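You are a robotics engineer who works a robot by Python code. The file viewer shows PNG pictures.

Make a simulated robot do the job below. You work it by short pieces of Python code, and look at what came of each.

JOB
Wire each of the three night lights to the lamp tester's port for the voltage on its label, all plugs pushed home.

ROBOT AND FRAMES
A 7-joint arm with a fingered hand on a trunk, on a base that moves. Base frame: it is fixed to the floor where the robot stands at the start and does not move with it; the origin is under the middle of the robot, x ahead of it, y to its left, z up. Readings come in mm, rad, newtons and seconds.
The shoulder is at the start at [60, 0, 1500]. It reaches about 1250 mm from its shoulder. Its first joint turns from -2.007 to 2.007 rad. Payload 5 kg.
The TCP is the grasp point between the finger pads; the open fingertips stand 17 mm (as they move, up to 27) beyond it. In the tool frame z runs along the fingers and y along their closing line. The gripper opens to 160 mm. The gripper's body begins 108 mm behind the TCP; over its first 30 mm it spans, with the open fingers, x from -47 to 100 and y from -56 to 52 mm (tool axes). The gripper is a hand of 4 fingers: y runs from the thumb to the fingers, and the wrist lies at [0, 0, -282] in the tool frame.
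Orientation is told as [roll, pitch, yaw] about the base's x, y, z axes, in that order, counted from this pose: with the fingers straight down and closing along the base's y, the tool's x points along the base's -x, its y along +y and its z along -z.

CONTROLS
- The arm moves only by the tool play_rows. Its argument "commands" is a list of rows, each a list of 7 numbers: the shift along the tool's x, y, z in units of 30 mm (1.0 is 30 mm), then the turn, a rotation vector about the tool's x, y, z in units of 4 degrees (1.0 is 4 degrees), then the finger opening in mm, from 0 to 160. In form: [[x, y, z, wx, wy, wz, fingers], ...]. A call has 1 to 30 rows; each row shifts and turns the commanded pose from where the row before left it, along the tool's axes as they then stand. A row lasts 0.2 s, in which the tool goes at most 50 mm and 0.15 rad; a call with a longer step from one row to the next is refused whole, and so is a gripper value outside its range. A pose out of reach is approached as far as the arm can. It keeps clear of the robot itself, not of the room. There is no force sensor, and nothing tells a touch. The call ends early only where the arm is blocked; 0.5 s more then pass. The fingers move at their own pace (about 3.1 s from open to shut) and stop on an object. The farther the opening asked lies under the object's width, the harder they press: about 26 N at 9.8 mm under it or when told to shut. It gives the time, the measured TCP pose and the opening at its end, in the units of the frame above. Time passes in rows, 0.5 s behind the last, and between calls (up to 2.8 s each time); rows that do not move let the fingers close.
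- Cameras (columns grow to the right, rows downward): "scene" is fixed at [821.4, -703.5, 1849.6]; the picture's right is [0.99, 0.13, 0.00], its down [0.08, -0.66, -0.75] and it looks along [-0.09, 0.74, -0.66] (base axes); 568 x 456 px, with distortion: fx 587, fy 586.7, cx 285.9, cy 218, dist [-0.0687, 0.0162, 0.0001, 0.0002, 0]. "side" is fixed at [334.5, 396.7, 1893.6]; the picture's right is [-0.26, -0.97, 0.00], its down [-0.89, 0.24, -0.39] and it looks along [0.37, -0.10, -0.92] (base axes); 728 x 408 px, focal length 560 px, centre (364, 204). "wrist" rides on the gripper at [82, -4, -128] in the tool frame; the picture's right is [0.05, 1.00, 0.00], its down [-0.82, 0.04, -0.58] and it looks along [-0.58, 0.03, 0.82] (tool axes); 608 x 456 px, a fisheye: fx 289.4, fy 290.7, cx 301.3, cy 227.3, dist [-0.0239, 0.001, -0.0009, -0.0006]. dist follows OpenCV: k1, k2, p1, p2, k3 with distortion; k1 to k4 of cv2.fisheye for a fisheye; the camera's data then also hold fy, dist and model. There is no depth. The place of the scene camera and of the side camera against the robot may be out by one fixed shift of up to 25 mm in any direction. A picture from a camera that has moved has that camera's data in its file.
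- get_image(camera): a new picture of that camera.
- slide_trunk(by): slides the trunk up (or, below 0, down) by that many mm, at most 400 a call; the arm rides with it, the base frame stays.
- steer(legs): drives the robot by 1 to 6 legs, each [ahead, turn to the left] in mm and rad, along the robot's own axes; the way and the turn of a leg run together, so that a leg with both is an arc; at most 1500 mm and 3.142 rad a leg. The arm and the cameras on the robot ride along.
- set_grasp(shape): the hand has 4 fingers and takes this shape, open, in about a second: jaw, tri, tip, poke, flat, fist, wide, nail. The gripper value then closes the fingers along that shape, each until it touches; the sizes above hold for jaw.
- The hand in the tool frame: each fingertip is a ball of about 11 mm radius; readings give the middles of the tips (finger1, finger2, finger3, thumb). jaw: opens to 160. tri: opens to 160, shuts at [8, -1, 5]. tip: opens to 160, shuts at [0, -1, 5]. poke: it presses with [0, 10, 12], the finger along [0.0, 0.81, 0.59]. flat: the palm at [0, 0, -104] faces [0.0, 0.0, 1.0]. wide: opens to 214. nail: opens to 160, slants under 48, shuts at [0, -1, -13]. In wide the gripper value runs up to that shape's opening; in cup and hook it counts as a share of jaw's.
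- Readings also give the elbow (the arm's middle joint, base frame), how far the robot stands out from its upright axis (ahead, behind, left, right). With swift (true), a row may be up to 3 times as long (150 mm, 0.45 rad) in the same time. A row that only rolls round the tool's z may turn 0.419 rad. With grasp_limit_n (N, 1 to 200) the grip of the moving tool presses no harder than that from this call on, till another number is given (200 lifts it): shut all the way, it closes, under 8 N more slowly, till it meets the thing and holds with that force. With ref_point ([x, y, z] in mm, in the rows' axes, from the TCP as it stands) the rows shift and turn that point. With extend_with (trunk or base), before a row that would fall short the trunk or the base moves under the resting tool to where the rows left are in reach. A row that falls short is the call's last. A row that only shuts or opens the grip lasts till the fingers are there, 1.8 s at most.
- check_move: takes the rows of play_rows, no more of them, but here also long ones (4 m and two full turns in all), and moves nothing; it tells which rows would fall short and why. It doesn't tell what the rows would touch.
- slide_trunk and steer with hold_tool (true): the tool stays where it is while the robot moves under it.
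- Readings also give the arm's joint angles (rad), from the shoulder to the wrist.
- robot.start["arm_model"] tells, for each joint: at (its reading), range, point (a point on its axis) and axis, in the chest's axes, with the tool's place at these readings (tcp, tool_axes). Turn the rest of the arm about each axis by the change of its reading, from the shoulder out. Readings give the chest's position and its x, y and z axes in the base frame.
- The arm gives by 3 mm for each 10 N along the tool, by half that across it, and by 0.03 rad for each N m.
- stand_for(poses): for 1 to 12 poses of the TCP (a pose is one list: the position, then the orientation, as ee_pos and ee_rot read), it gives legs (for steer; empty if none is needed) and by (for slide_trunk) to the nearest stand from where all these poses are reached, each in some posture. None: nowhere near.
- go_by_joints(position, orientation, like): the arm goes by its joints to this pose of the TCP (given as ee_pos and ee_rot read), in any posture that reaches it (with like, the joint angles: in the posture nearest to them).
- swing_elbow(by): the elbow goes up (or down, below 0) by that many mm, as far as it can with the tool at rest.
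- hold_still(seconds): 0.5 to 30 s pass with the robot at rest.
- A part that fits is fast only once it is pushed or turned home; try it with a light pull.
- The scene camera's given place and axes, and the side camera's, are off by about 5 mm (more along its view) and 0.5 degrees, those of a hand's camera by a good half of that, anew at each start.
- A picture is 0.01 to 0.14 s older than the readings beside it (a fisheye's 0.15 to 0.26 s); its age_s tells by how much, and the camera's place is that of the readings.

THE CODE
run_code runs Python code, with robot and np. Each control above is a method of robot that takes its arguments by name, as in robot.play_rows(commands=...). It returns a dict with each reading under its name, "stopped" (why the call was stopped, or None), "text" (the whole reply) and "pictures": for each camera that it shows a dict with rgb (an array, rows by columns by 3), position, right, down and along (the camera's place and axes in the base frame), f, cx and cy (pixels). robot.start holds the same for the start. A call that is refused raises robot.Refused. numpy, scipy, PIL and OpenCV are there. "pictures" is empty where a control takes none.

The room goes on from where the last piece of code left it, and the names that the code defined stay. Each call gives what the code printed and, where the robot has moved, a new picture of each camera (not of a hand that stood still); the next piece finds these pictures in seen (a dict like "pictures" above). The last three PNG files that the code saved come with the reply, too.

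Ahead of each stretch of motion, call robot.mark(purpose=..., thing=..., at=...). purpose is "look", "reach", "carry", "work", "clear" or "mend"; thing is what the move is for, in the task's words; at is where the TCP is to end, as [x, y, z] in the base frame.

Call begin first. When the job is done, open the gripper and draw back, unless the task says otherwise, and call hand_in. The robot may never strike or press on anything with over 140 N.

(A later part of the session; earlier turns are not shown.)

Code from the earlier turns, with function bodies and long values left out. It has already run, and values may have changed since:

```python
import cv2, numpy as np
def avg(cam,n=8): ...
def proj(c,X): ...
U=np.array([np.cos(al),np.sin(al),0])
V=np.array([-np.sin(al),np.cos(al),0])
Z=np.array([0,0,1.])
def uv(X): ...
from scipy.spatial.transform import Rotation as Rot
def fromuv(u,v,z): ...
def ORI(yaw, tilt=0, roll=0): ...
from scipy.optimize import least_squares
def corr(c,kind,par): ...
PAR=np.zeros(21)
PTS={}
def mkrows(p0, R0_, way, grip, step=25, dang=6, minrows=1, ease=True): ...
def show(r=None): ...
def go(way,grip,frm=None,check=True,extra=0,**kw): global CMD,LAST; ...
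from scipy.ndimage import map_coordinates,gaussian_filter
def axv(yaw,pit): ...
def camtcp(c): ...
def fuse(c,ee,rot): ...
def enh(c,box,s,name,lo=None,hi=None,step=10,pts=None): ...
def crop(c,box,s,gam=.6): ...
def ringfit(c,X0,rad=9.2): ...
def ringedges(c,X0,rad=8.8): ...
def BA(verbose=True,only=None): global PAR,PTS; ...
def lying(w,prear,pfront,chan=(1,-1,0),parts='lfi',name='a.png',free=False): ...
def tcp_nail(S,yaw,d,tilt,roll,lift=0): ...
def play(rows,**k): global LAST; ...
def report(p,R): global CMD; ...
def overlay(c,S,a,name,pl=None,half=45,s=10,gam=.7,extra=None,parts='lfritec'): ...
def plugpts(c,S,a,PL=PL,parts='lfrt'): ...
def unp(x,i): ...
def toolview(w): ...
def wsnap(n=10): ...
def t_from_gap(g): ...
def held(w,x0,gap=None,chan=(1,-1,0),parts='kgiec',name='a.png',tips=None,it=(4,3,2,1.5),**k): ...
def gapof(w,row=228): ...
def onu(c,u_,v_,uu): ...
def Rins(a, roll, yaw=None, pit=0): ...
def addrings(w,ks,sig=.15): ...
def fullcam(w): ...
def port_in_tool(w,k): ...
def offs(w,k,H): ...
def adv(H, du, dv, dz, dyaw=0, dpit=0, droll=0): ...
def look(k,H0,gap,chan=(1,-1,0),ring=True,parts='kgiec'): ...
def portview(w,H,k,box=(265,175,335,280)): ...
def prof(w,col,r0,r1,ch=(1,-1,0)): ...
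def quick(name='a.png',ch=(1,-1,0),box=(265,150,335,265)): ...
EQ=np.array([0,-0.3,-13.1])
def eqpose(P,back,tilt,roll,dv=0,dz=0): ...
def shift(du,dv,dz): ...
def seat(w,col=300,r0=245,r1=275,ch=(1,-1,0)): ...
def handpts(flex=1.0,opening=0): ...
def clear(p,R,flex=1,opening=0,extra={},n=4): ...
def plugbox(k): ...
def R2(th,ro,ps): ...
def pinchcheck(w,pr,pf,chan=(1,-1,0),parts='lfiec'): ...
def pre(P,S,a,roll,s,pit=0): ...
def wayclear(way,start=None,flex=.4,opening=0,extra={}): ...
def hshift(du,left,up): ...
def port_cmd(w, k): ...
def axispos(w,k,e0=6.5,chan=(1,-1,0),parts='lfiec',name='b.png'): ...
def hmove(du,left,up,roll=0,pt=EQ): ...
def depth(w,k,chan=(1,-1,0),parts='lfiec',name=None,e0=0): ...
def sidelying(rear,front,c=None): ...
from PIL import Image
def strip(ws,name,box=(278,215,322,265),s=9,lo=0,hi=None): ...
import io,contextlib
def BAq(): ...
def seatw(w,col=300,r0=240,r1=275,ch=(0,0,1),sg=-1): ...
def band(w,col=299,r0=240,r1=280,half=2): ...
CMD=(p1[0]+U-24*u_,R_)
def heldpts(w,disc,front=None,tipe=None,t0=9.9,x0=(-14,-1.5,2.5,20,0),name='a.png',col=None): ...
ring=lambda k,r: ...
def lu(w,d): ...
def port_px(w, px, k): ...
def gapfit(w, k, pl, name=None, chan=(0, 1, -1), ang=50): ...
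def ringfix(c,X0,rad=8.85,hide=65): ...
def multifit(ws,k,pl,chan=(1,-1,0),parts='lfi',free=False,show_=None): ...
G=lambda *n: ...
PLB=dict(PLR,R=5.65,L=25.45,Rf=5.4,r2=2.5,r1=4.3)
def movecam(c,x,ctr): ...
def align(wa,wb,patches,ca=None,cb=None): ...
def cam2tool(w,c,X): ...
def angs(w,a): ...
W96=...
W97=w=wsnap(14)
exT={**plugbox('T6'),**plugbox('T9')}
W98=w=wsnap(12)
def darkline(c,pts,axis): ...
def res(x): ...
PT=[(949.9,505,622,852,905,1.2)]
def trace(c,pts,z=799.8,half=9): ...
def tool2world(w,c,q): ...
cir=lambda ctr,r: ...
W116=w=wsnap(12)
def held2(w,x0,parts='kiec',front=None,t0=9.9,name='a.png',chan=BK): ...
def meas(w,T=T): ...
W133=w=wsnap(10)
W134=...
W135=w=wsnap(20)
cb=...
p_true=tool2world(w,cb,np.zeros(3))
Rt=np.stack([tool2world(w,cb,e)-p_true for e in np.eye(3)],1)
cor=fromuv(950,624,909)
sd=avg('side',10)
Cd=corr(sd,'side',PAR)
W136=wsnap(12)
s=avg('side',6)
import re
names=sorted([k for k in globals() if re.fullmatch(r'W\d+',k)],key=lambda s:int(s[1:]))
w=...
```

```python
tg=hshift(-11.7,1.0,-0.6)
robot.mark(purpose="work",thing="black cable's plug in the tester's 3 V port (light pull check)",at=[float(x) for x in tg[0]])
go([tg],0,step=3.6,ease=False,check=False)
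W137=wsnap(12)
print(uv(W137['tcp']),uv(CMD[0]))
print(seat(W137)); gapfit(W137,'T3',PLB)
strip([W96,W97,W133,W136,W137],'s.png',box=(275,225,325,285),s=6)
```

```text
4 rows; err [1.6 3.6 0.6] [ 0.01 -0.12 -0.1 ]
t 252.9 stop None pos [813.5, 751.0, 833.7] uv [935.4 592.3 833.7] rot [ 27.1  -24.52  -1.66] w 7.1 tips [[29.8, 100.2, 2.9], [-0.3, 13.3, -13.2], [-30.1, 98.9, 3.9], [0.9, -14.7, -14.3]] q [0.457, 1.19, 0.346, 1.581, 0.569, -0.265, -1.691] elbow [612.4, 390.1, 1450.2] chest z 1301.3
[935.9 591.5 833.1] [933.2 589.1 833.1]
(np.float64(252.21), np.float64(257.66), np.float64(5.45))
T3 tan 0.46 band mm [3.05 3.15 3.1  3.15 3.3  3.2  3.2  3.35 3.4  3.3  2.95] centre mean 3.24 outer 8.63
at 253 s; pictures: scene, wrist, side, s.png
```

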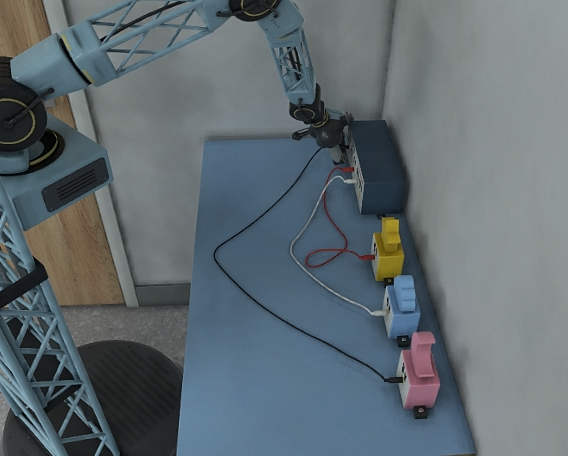

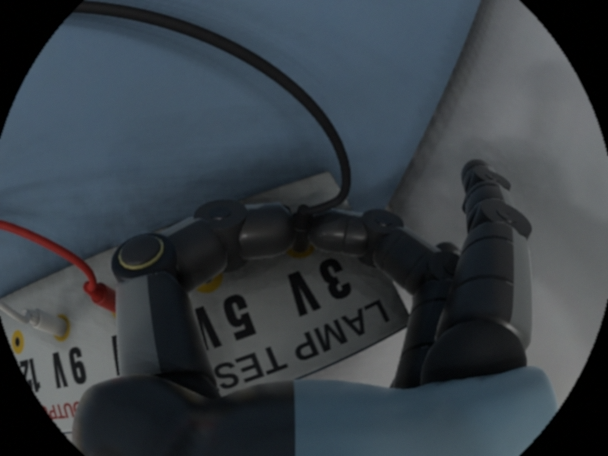

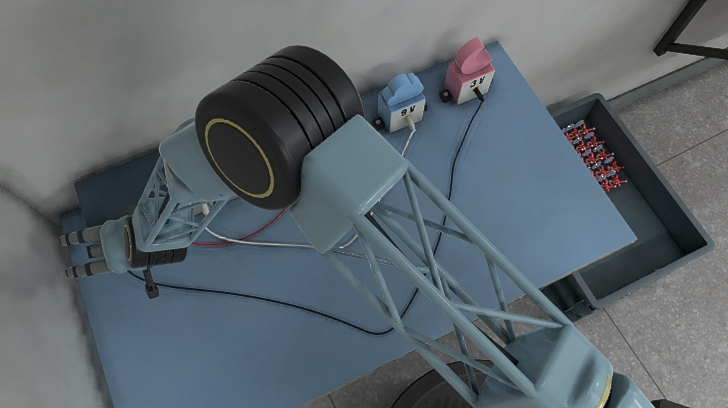

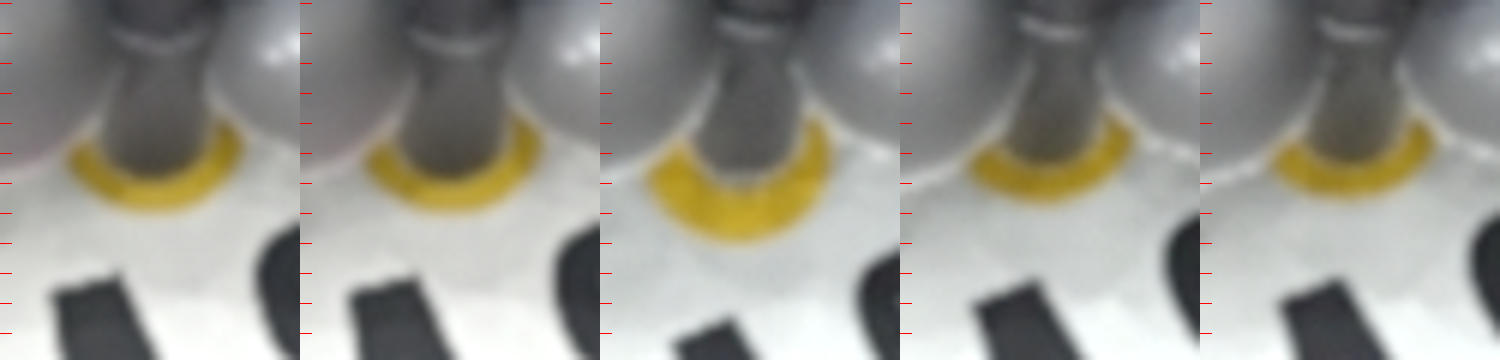

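```python
tg=hshift(0,0,24)
print(wayclear([tg],flex=0,opening=20,extra=exT))
robot.mark(purpose="clear",thing="black cable's plug in the tester's 3 V port",at=[float(x) for x in tg[0]])
play([[0,0,0,0,0,0,18]]);show()
go([tg],18,step=12,check=False)
W138=wsnap(12)
print(uv(W138['tcp']),uv(CMD[0]))
gapfit(W138,'T3',PLB); gapfit(W98,'L3',PLB)
def crop(w,k,h=34,s=10):
    m=proj(fullcam(w),PTS[k]).astype(int).ravel()
    f=w['flt'][m[1]-h-12:m[1]+h-12,m[0]-h:m[0]+h];g=(np.clip(f/np.percentile(f,99),0,1)**.7*255).astype(np.uint8)
    return np.array(Image.fromarray(g).resize((2*h*s,2*h*s),Image.BICUBIC))
Image.fromarray(np.hstack([crop(W98,'L3'),crop(W138,'T3')])).save('s.png')
```

```text
[(8.9, 'f1', 'wall')]
t 254.5 stop None pos [813.0, 751.5, 833.6] uv [935.  592.9 833.6] rot [ 27.04 -24.35  -1.72] w 17.6 tips [[30.2, 118.7, -10.5], [0.1, 19.2, -12.7], [-30.0, 115.9, -6.9], [-0.2, -22.2, -14.3]] q [0.457, 1.19, 0.344, 1.58, 0.571, -0.264, -1.691] elbow [612.4, 390.1, 1450.2] chest z 1301.3
2 rows; err [ 0.7  0.3 -1.3] [-0.04  0.05 -0.18]
t 255.6 stop None pos [814.4, 738.0, 853.6] uv [934.  579.3 853.6] rot [ 27.04 -24.35  -1.72] w 17.7 tips [[30.5, 124.4, -14.7], [0.1, 19.2, -12.7], [-30.0, 124.5, -14.7], [-0.2, -22.2, -14.3]] q [0.483, 1.147, 0.36, 1.621, 0.593, -0.26, -1.723] elbow [610.4, 376.1, 1469.4] chest z 1300.7
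[935.5 579.2 854.1] [933.2 579.1 854.9]
T3 tan 0.62 band mm [2.95 3.05 3.1  3.1  3.25 3.45 3.4  3.3  3.25 3.3  3.35] centre mean 3.3 outer 9.57
L3 tan 0.62 band mm [3.05 3.2  3.2  3.2  3.35 3.2  3.05 2.95 2.95 3.3  3.2 ] centre mean 3.15 outer 11.83
at 256 s; pictures: scene, wrist, side, s.png
```

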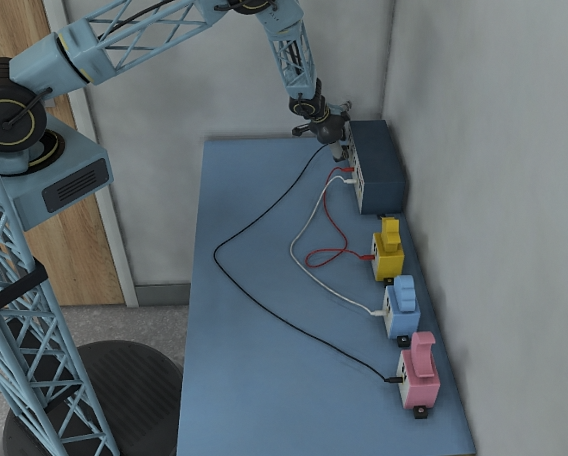

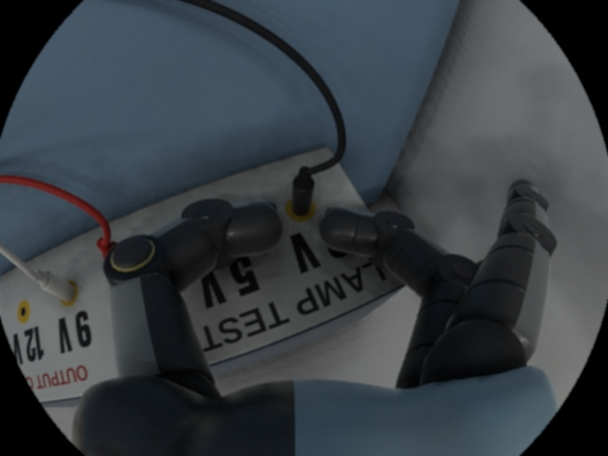

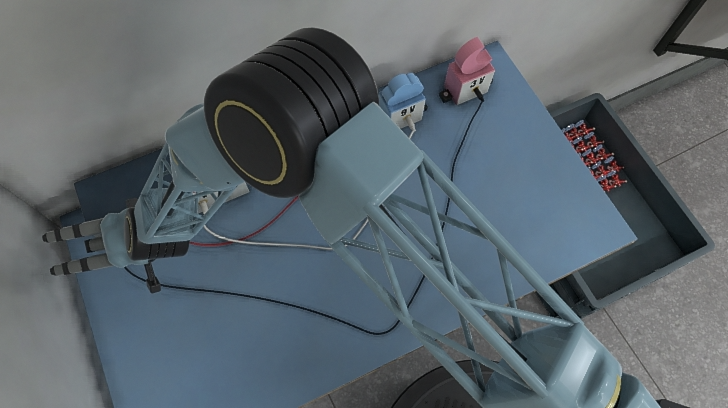

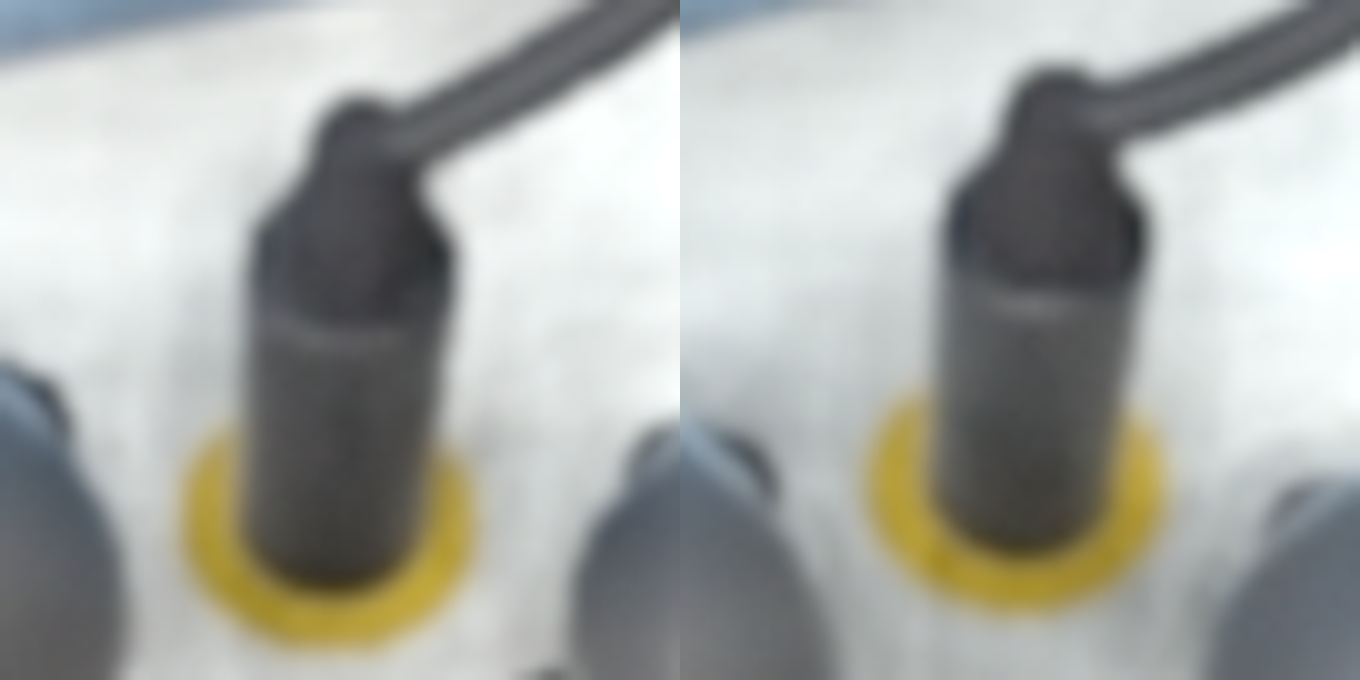

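```python
R0=CMD[1]
for yw in (0,10.37,-10.37):
    print(yw,np.degrees(Rot.from_matrix(ORI(yw,27,24.5)@R0.T).as_rotvec()).round(1))
```

```text
0 [ 24.  -26.6  -5.8]
10.37 [ 26.3 -24.3   4.3]
-10.37 [ 21.6 -28.7 -15.8]
at 256 s; pictures: none, as the robot has not moved
```

```python
R0=np.diag([-1.,1,-1])
print(np.degrees(Rot.from_matrix(ORI(10.37,27,24.5)@CMD[1].T).as_rotvec()).round(1))
way=[(fromuv(905,558,900),ORI(10.37,27,24.5)),(fromuv(820,490,970),ORI(10.37,26,14)),(fromuv(690,380,1030),ORI(10.37,25,0))]
print(wayclear(way,flex=0,opening=20,extra=exT))
print(wayclear(way[1:],start=way[0],flex=0,opening=70,extra=exT))
rows=mkrows(CMD[0],CMD[1],way,lambda i,n:float(np.interp(i,[2,n-2],[18,80])),step=32)
print(len(rows),[round(r[6]) for r in rows]);print(robot.check_move(commands=rows)['text'][:400])
```

```text
[ 0.  0. -0.]
[(10.4, 'th', 'tester'), (38.7, 'th', 'tester'), (100.7, 'f1', 'wall')]
[(29.6, 'th', 'pT6'), (100.7, 'f1', 'wall')]
14 [18, 18, 18, 24, 30, 37, 43, 49, 55, 61, 68, 74, 80, 80]
every row is in reach
fingertips at the last pose, as now bent (base frame): [[555.0, 617.0, 1031.0], [602.0, 518.0, 1041.0], [609.0, 627.0, 1056.0], [609.0, 478.0, 1042.0]]
at 256 s; pictures: scene, wrist, side
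```

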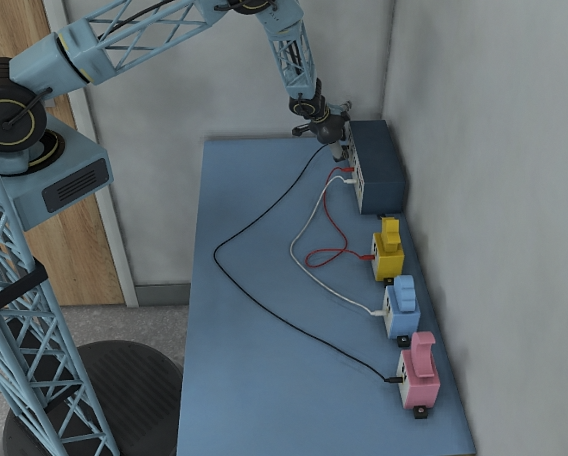

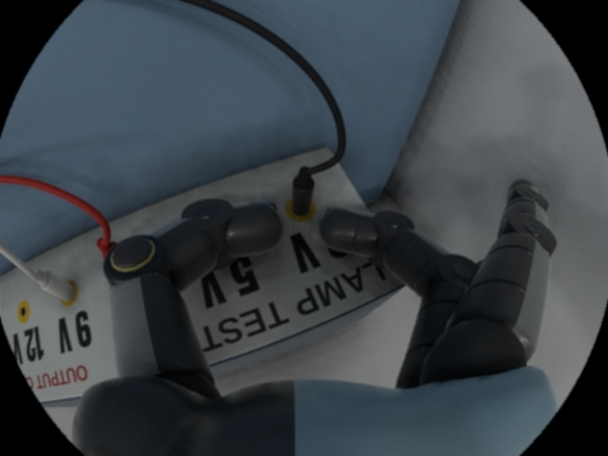

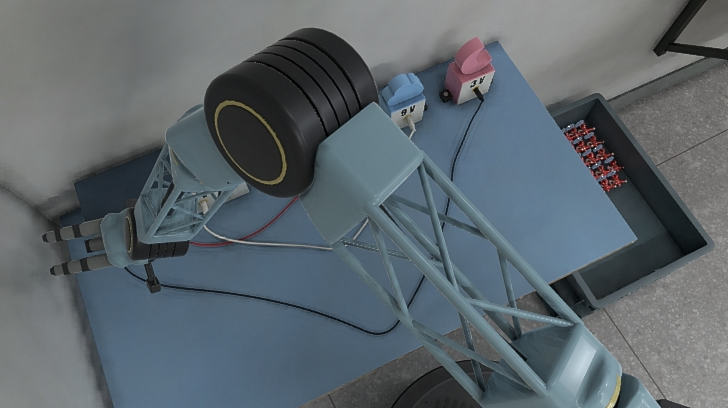

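```python
def ringfit(w,k):
    c=fullcam(w);m=proj(c,PTS[k]).ravel();f=w['flt'];Y=gaussian_filter((f[...,0]+f[...,1])/2-f[...,2],.6)
    x0,y0=int(m[0])-24,int(m[1])-24;sub=Y[y0:y0+48,x0:x0+48];ys,xs=np.nonzero(sub>.5*sub.max());cx=xs.mean()+x0;cy=ys.min()+y0+6
    pts=[]
    for a in np.radians(np.linspace(-15,195,36)):
        r=np.arange(8,20,.05);P=np.array([cx,cy])+np.outer(r,[np.cos(a),np.sin(a)]);v=map_coordinates(Y,[P[:,1],P[:,0]],order=3);pts.append(P[(-np.gradient(v)).argmax()])
    pts=np.array(pts);an=np.radians(np.arange(0,360,1.))
    def res(x):
        C=PTS[k]+x[0]*V+x[1]*Z;q=proj(c,C+x[2]*(np.outer(np.cos(an),V)+np.outer(np.sin(an),Z)));ctr=q.mean(0)
        th=np.arctan2(*(q-ctr).T[::-1]);o=th.argsort();rr=np.linalg.norm(q-ctr,axis=1)
        return np.linalg.norm(pts-ctr,axis=1)-np.interp(np.arctan2(*(pts-ctr).T[::-1]),th[o],rr[o],period=2*np.pi)
    s=least_squares(res,[0,0,8],diff_step=None,loss='soft_l1',f_scale=.2);x=s.x;C=PTS[k]+x[0]*V+x[1]*Z
    o=c['position']-C;e1=o-(o@U)*U;e1/=np.linalg.norm(e1);e2=np.cross(U,e1)
    d=np.arange(-8,48,.05);L=gaussian_filter(f.mean(2),.5)
    pr=np.mean([map_coordinates(L,proj(c,C+5*e1+t*e2-np.outer(d,U)).T[::-1],order=3) for t in(-.7,0,.7)],0)
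    print(k,'ring',x.round(2),'rms',np.std(s.fun).round(2));return d,pr/pr.max()
import matplotlib;matplotlib.use('Agg')
```

```text
Traceback (most recent call last):
  File "code201", line 17, in <module>
    import matplotlib;matplotlib.use('Agg')
    ^^^^^^^^^^^^^^^^^
ModuleNotFoundError: No module named 'matplotlib'
at 256 s; pictures: none, as the robot has not moved
```

```python
out={}
for w,k in((W98,'L3'),(W138,'T3')):
    d,pr=ringfit(w,k);g=np.gradient(pr);out[k]=pr
    def ext(lo,hi,sg):
        m=(d>lo)&(d<hi);return d[m][(sg*g[m]).argmax()].round(2)
    print(k,'front rim',ext(-3,4,-1),'rear rim',ext(17,28,-1),'tail end',ext(30,47,1))
im=np.full((400,len(d),3),255,np.uint8)
for k,col in(('L3',(255,0,0)),('T3',(0,0,255))):
    cv2.polylines(im,[np.c_[np.arange(len(d)),399-out[k]**.5*390].astype(np.int32)],False,col,2)
for t in range(-5,48,5): cv2.line(im,(int((t+8)*20),0),(int((t+8)*20),399),(180,180,180),1);cv2.putText(im,str(t),(int((t+8)*20),395),0,.5,(0,0,0))
Image.fromarray(im).save('p.png')
```

```text
L3 ring [-2.11  2.83  8.79] rms 0.13
L3 front rim -0.3 rear rim 27.45 tail end 46.05
T3 ring [-1.25  0.23  8.87] rms 0.12
T3 front rim -0.55 rear rim 26.75 tail end 44.85
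at 256 s; pictures: p.png
```

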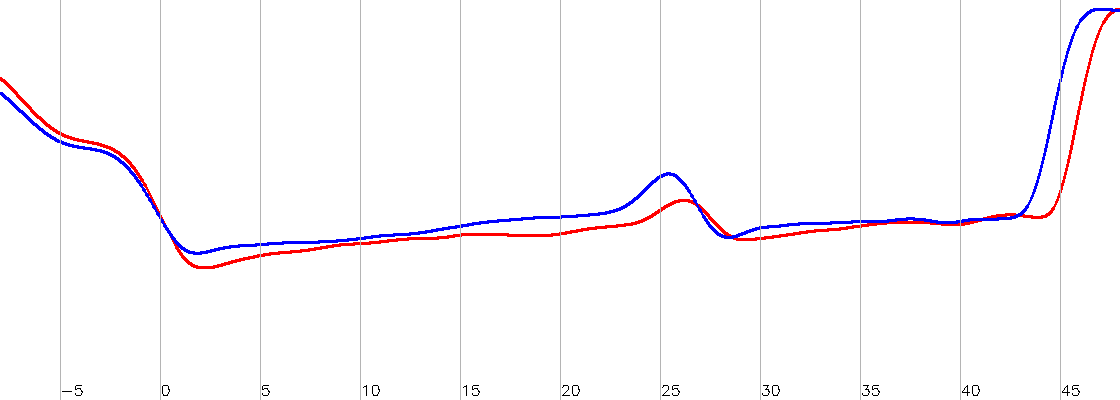

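```python
robot.mark(purpose="clear",thing="lamp tester and the wired cables",at=[float(x) for x in way[-1][0]])
go(way,lambda i,n:float(np.interp(i,[2,n-2],[18,100])),step=32,check=False)
sc=avg('scene',12);sd=avg('side',12);W139=wsnap(10)
Image.fromarray(sc['flt'].clip(0,255).astype(np.uint8)[100:440,190:480]).resize((1160,1360),Image.BICUBIC).save('scene.png')
Image.fromarray(sd['flt'].clip(0,255).astype(np.uint8)).resize((1456,816),Image.BICUBIC).save('side.png')
Image.fromarray((np.clip(W139['flt']/170,0,1)**.8*255).astype(np.uint8)).resize((1216,912),Image.BICUBIC).save('w.png')
```

```text
14 rows; err [-0.8  3.1  0. ] [0.11 0.27 0.02]
t 259.1 stop None pos [609.5, 501.1, 1030.0] uv [ 689.8  383.2 1030. ] rot [  0.17 -24.75  10.31] w 95.8 tips [[30.5, 124.4, -14.7], [0.1, 58.7, 5.8], [-30.0, 124.5, -14.7], [0.1, -61.8, 3.5]] q [-0.148, 0.524, -0.295, 2.363, 1.124, -0.143, -2.002] elbow [337.7, 392.2, 1712.0] chest z 1300.7
at 259 s; pictures: scene, wrist, side, scene.png, side.png, w.png
```

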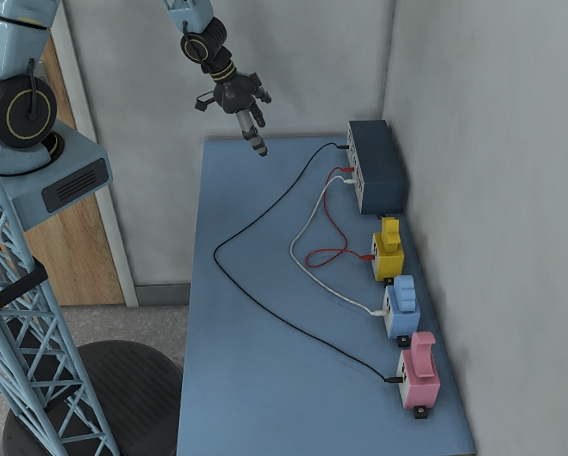

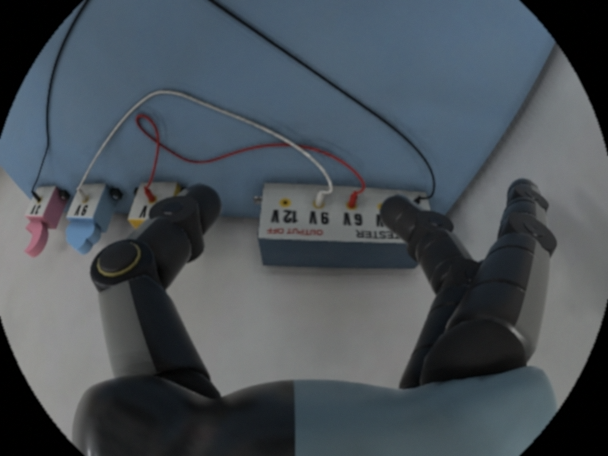

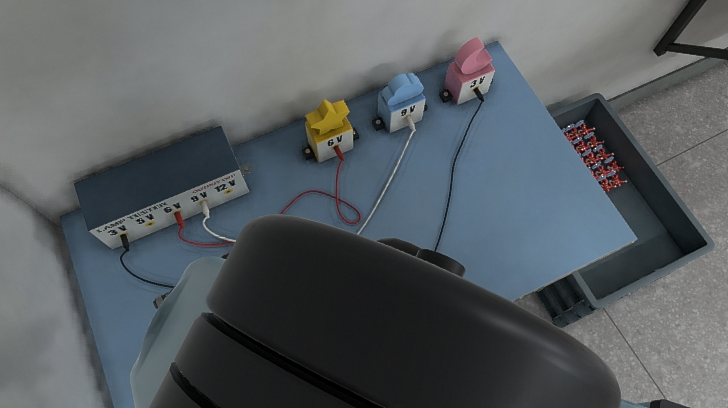

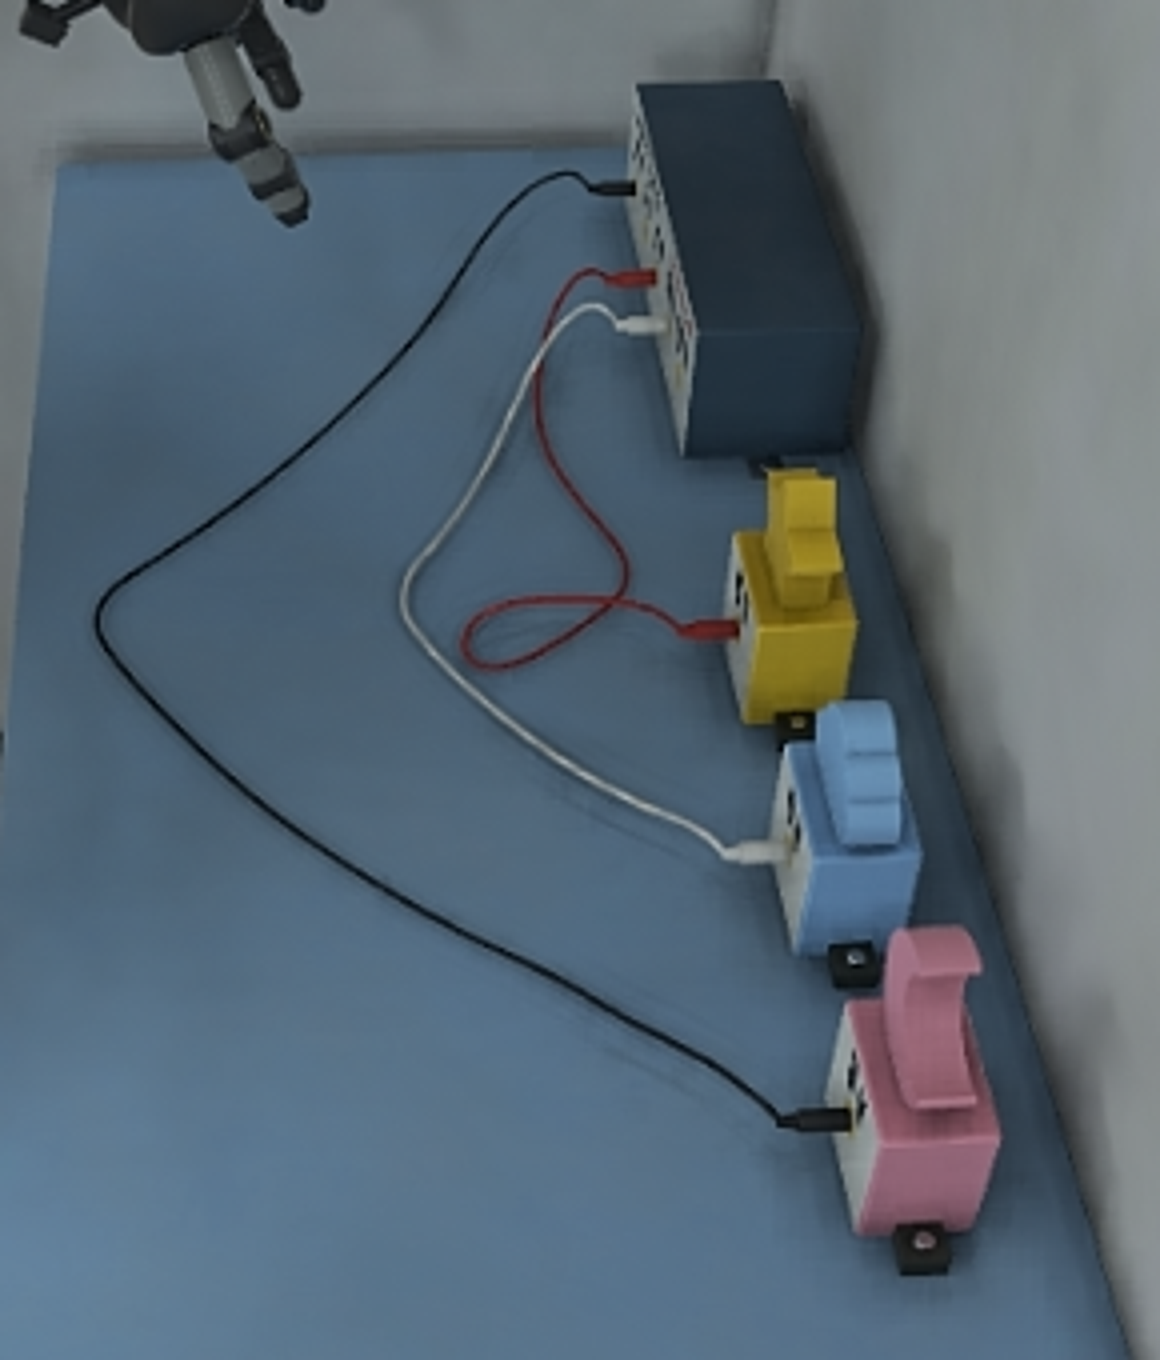

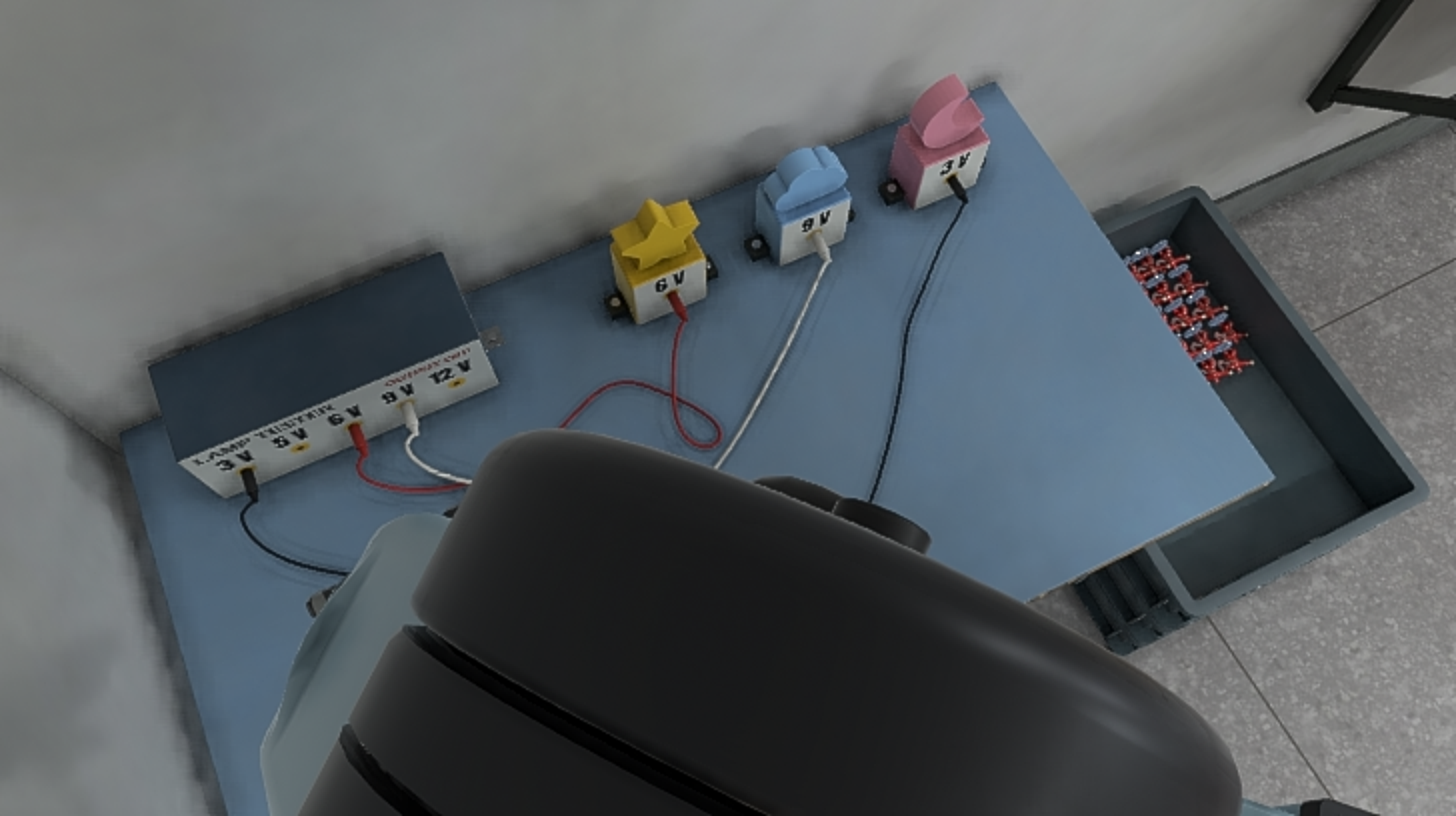

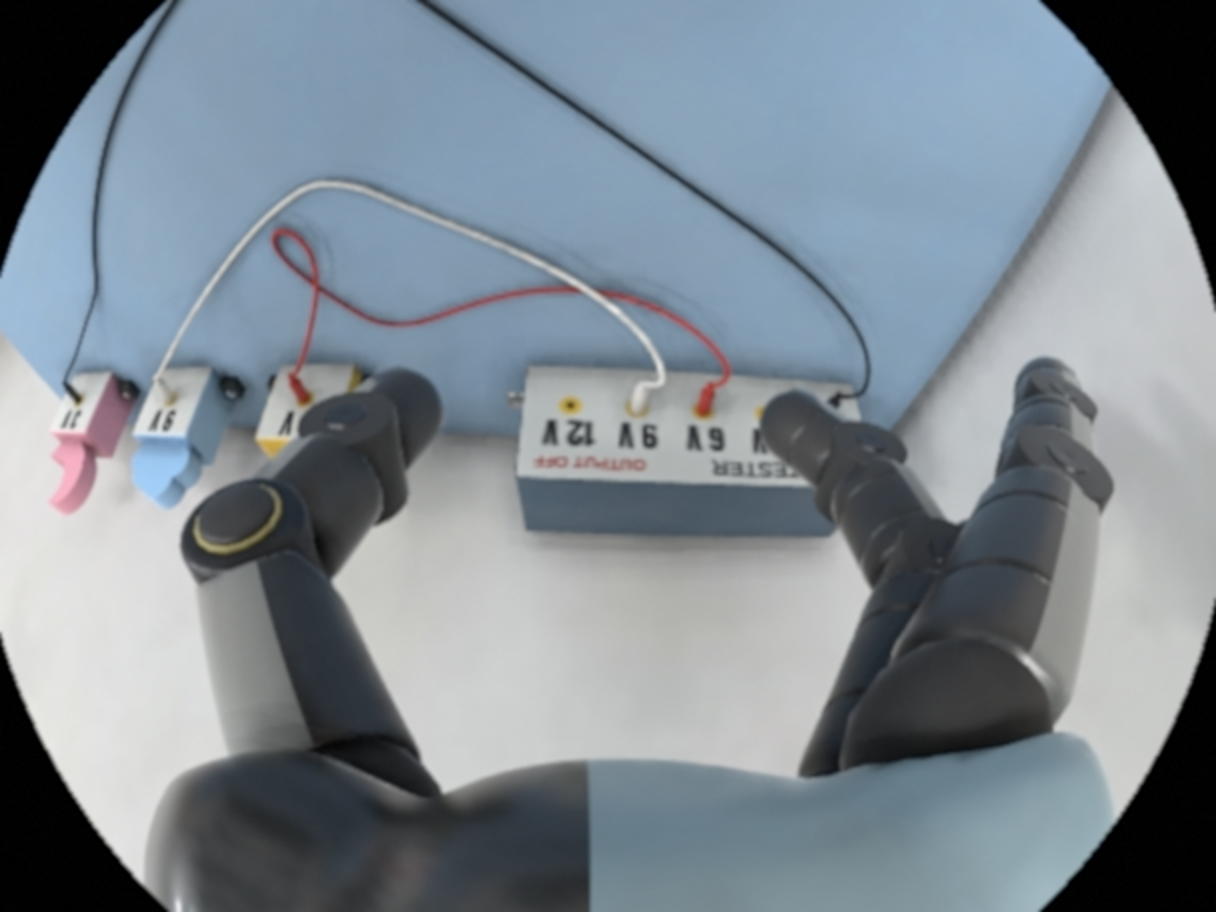

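```python
sc=avg('scene',24);sd=avg('side',24)
tiles=[]
ks=['T3','T6','T9','L6','L9','L3']
cen={'scene':[(344,147),(349,169),(352,181),(369,257),(380,313),(396,380)],'side':[(124,240),(178,217),(205,206),(338,150),(410,121),(478,93)]}
for nm,c in(('scene',sc),('side',sd)):
    row=[]
    for x,y in cen[nm]:
        f=c['flt'][y-14:y+14,x-14:x+14];g=(np.clip(f/170,0,1)**.75*255).astype(np.uint8)
        row.append(np.array(Image.fromarray(g).resize((252,252),Image.BICUBIC)))
    tiles.append(np.hstack(row))
Image.fromarray(np.vstack(tiles)).save('plugs.png')
st=robot.start['pictures']
Image.fromarray(np.vstack([np.hstack([st['side']['rgb'],sd['rgb']]),np.pad(np.hstack([st['scene']['rgb'],sc['rgb']]),((0,0),(0,320),(0,0)))])).save('cmp.png')
```

```text
at 259 s; pictures: plugs.png, cmp.png
```

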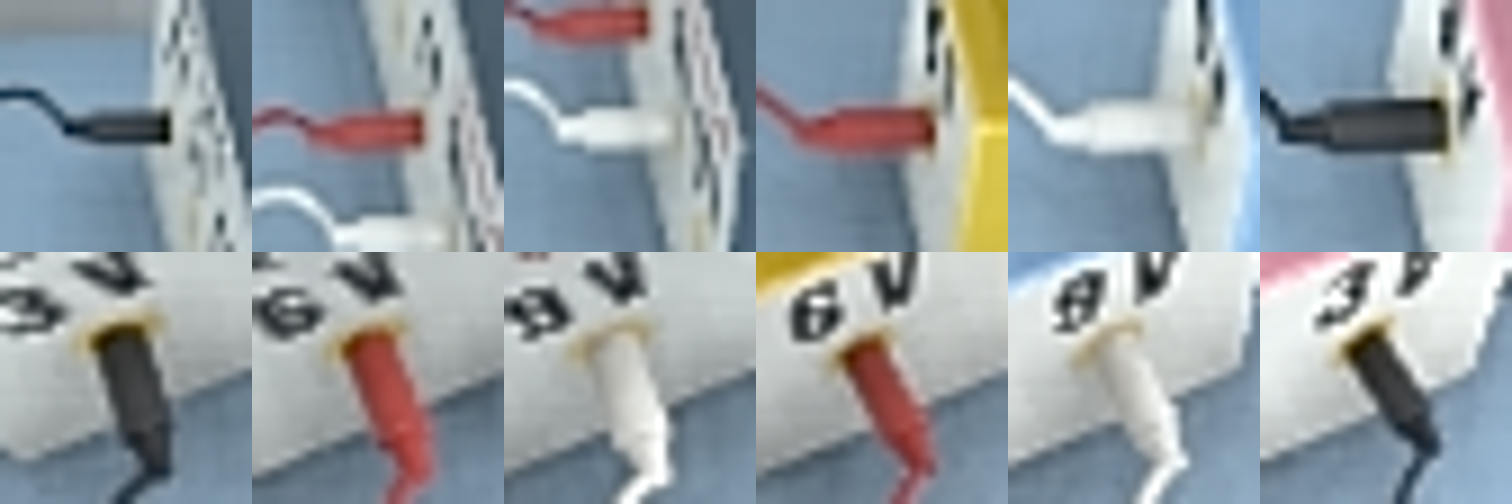

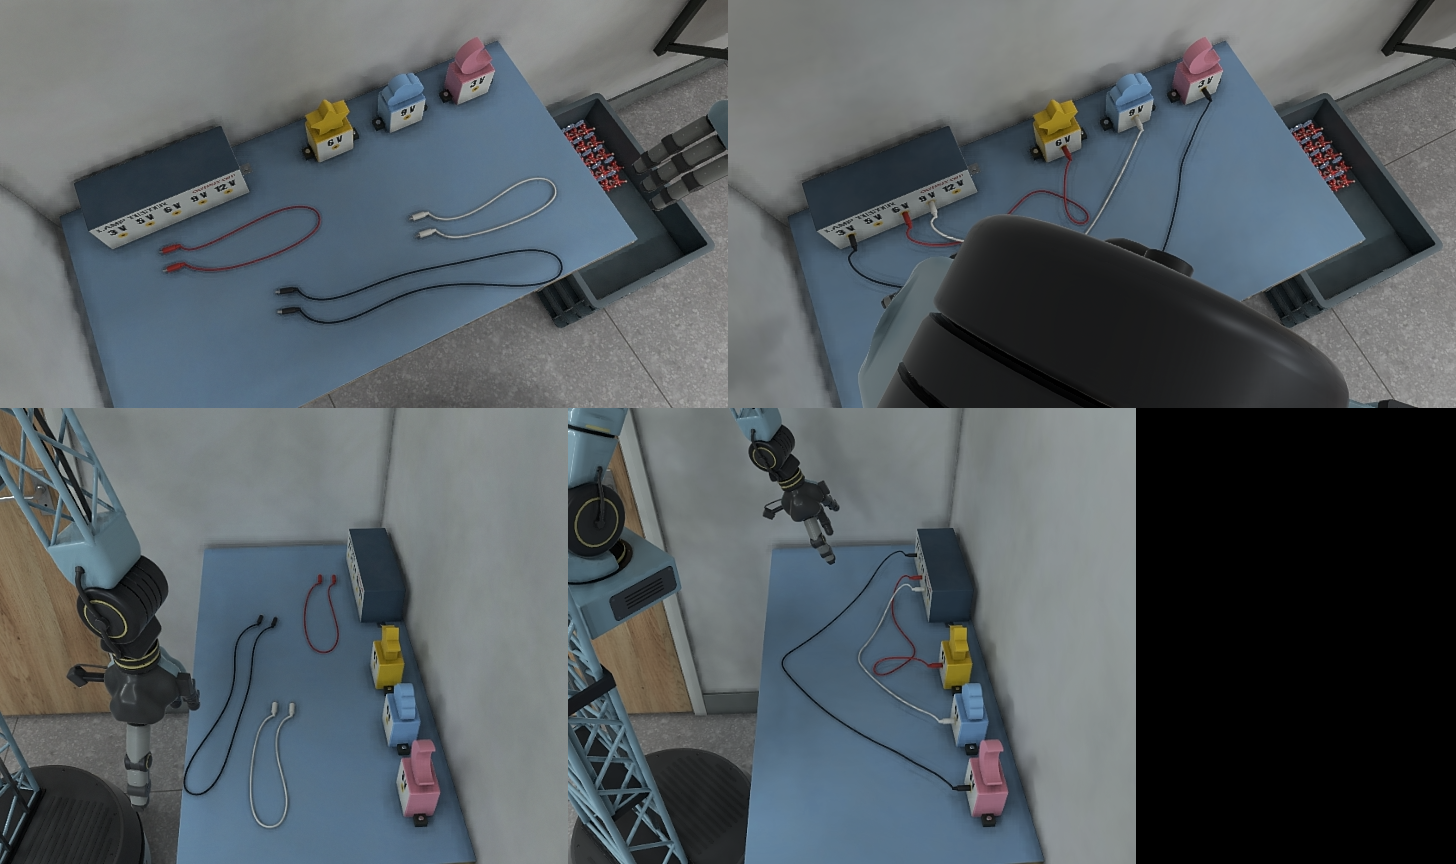

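Request:
hand_in()

```text
Handed in.
```

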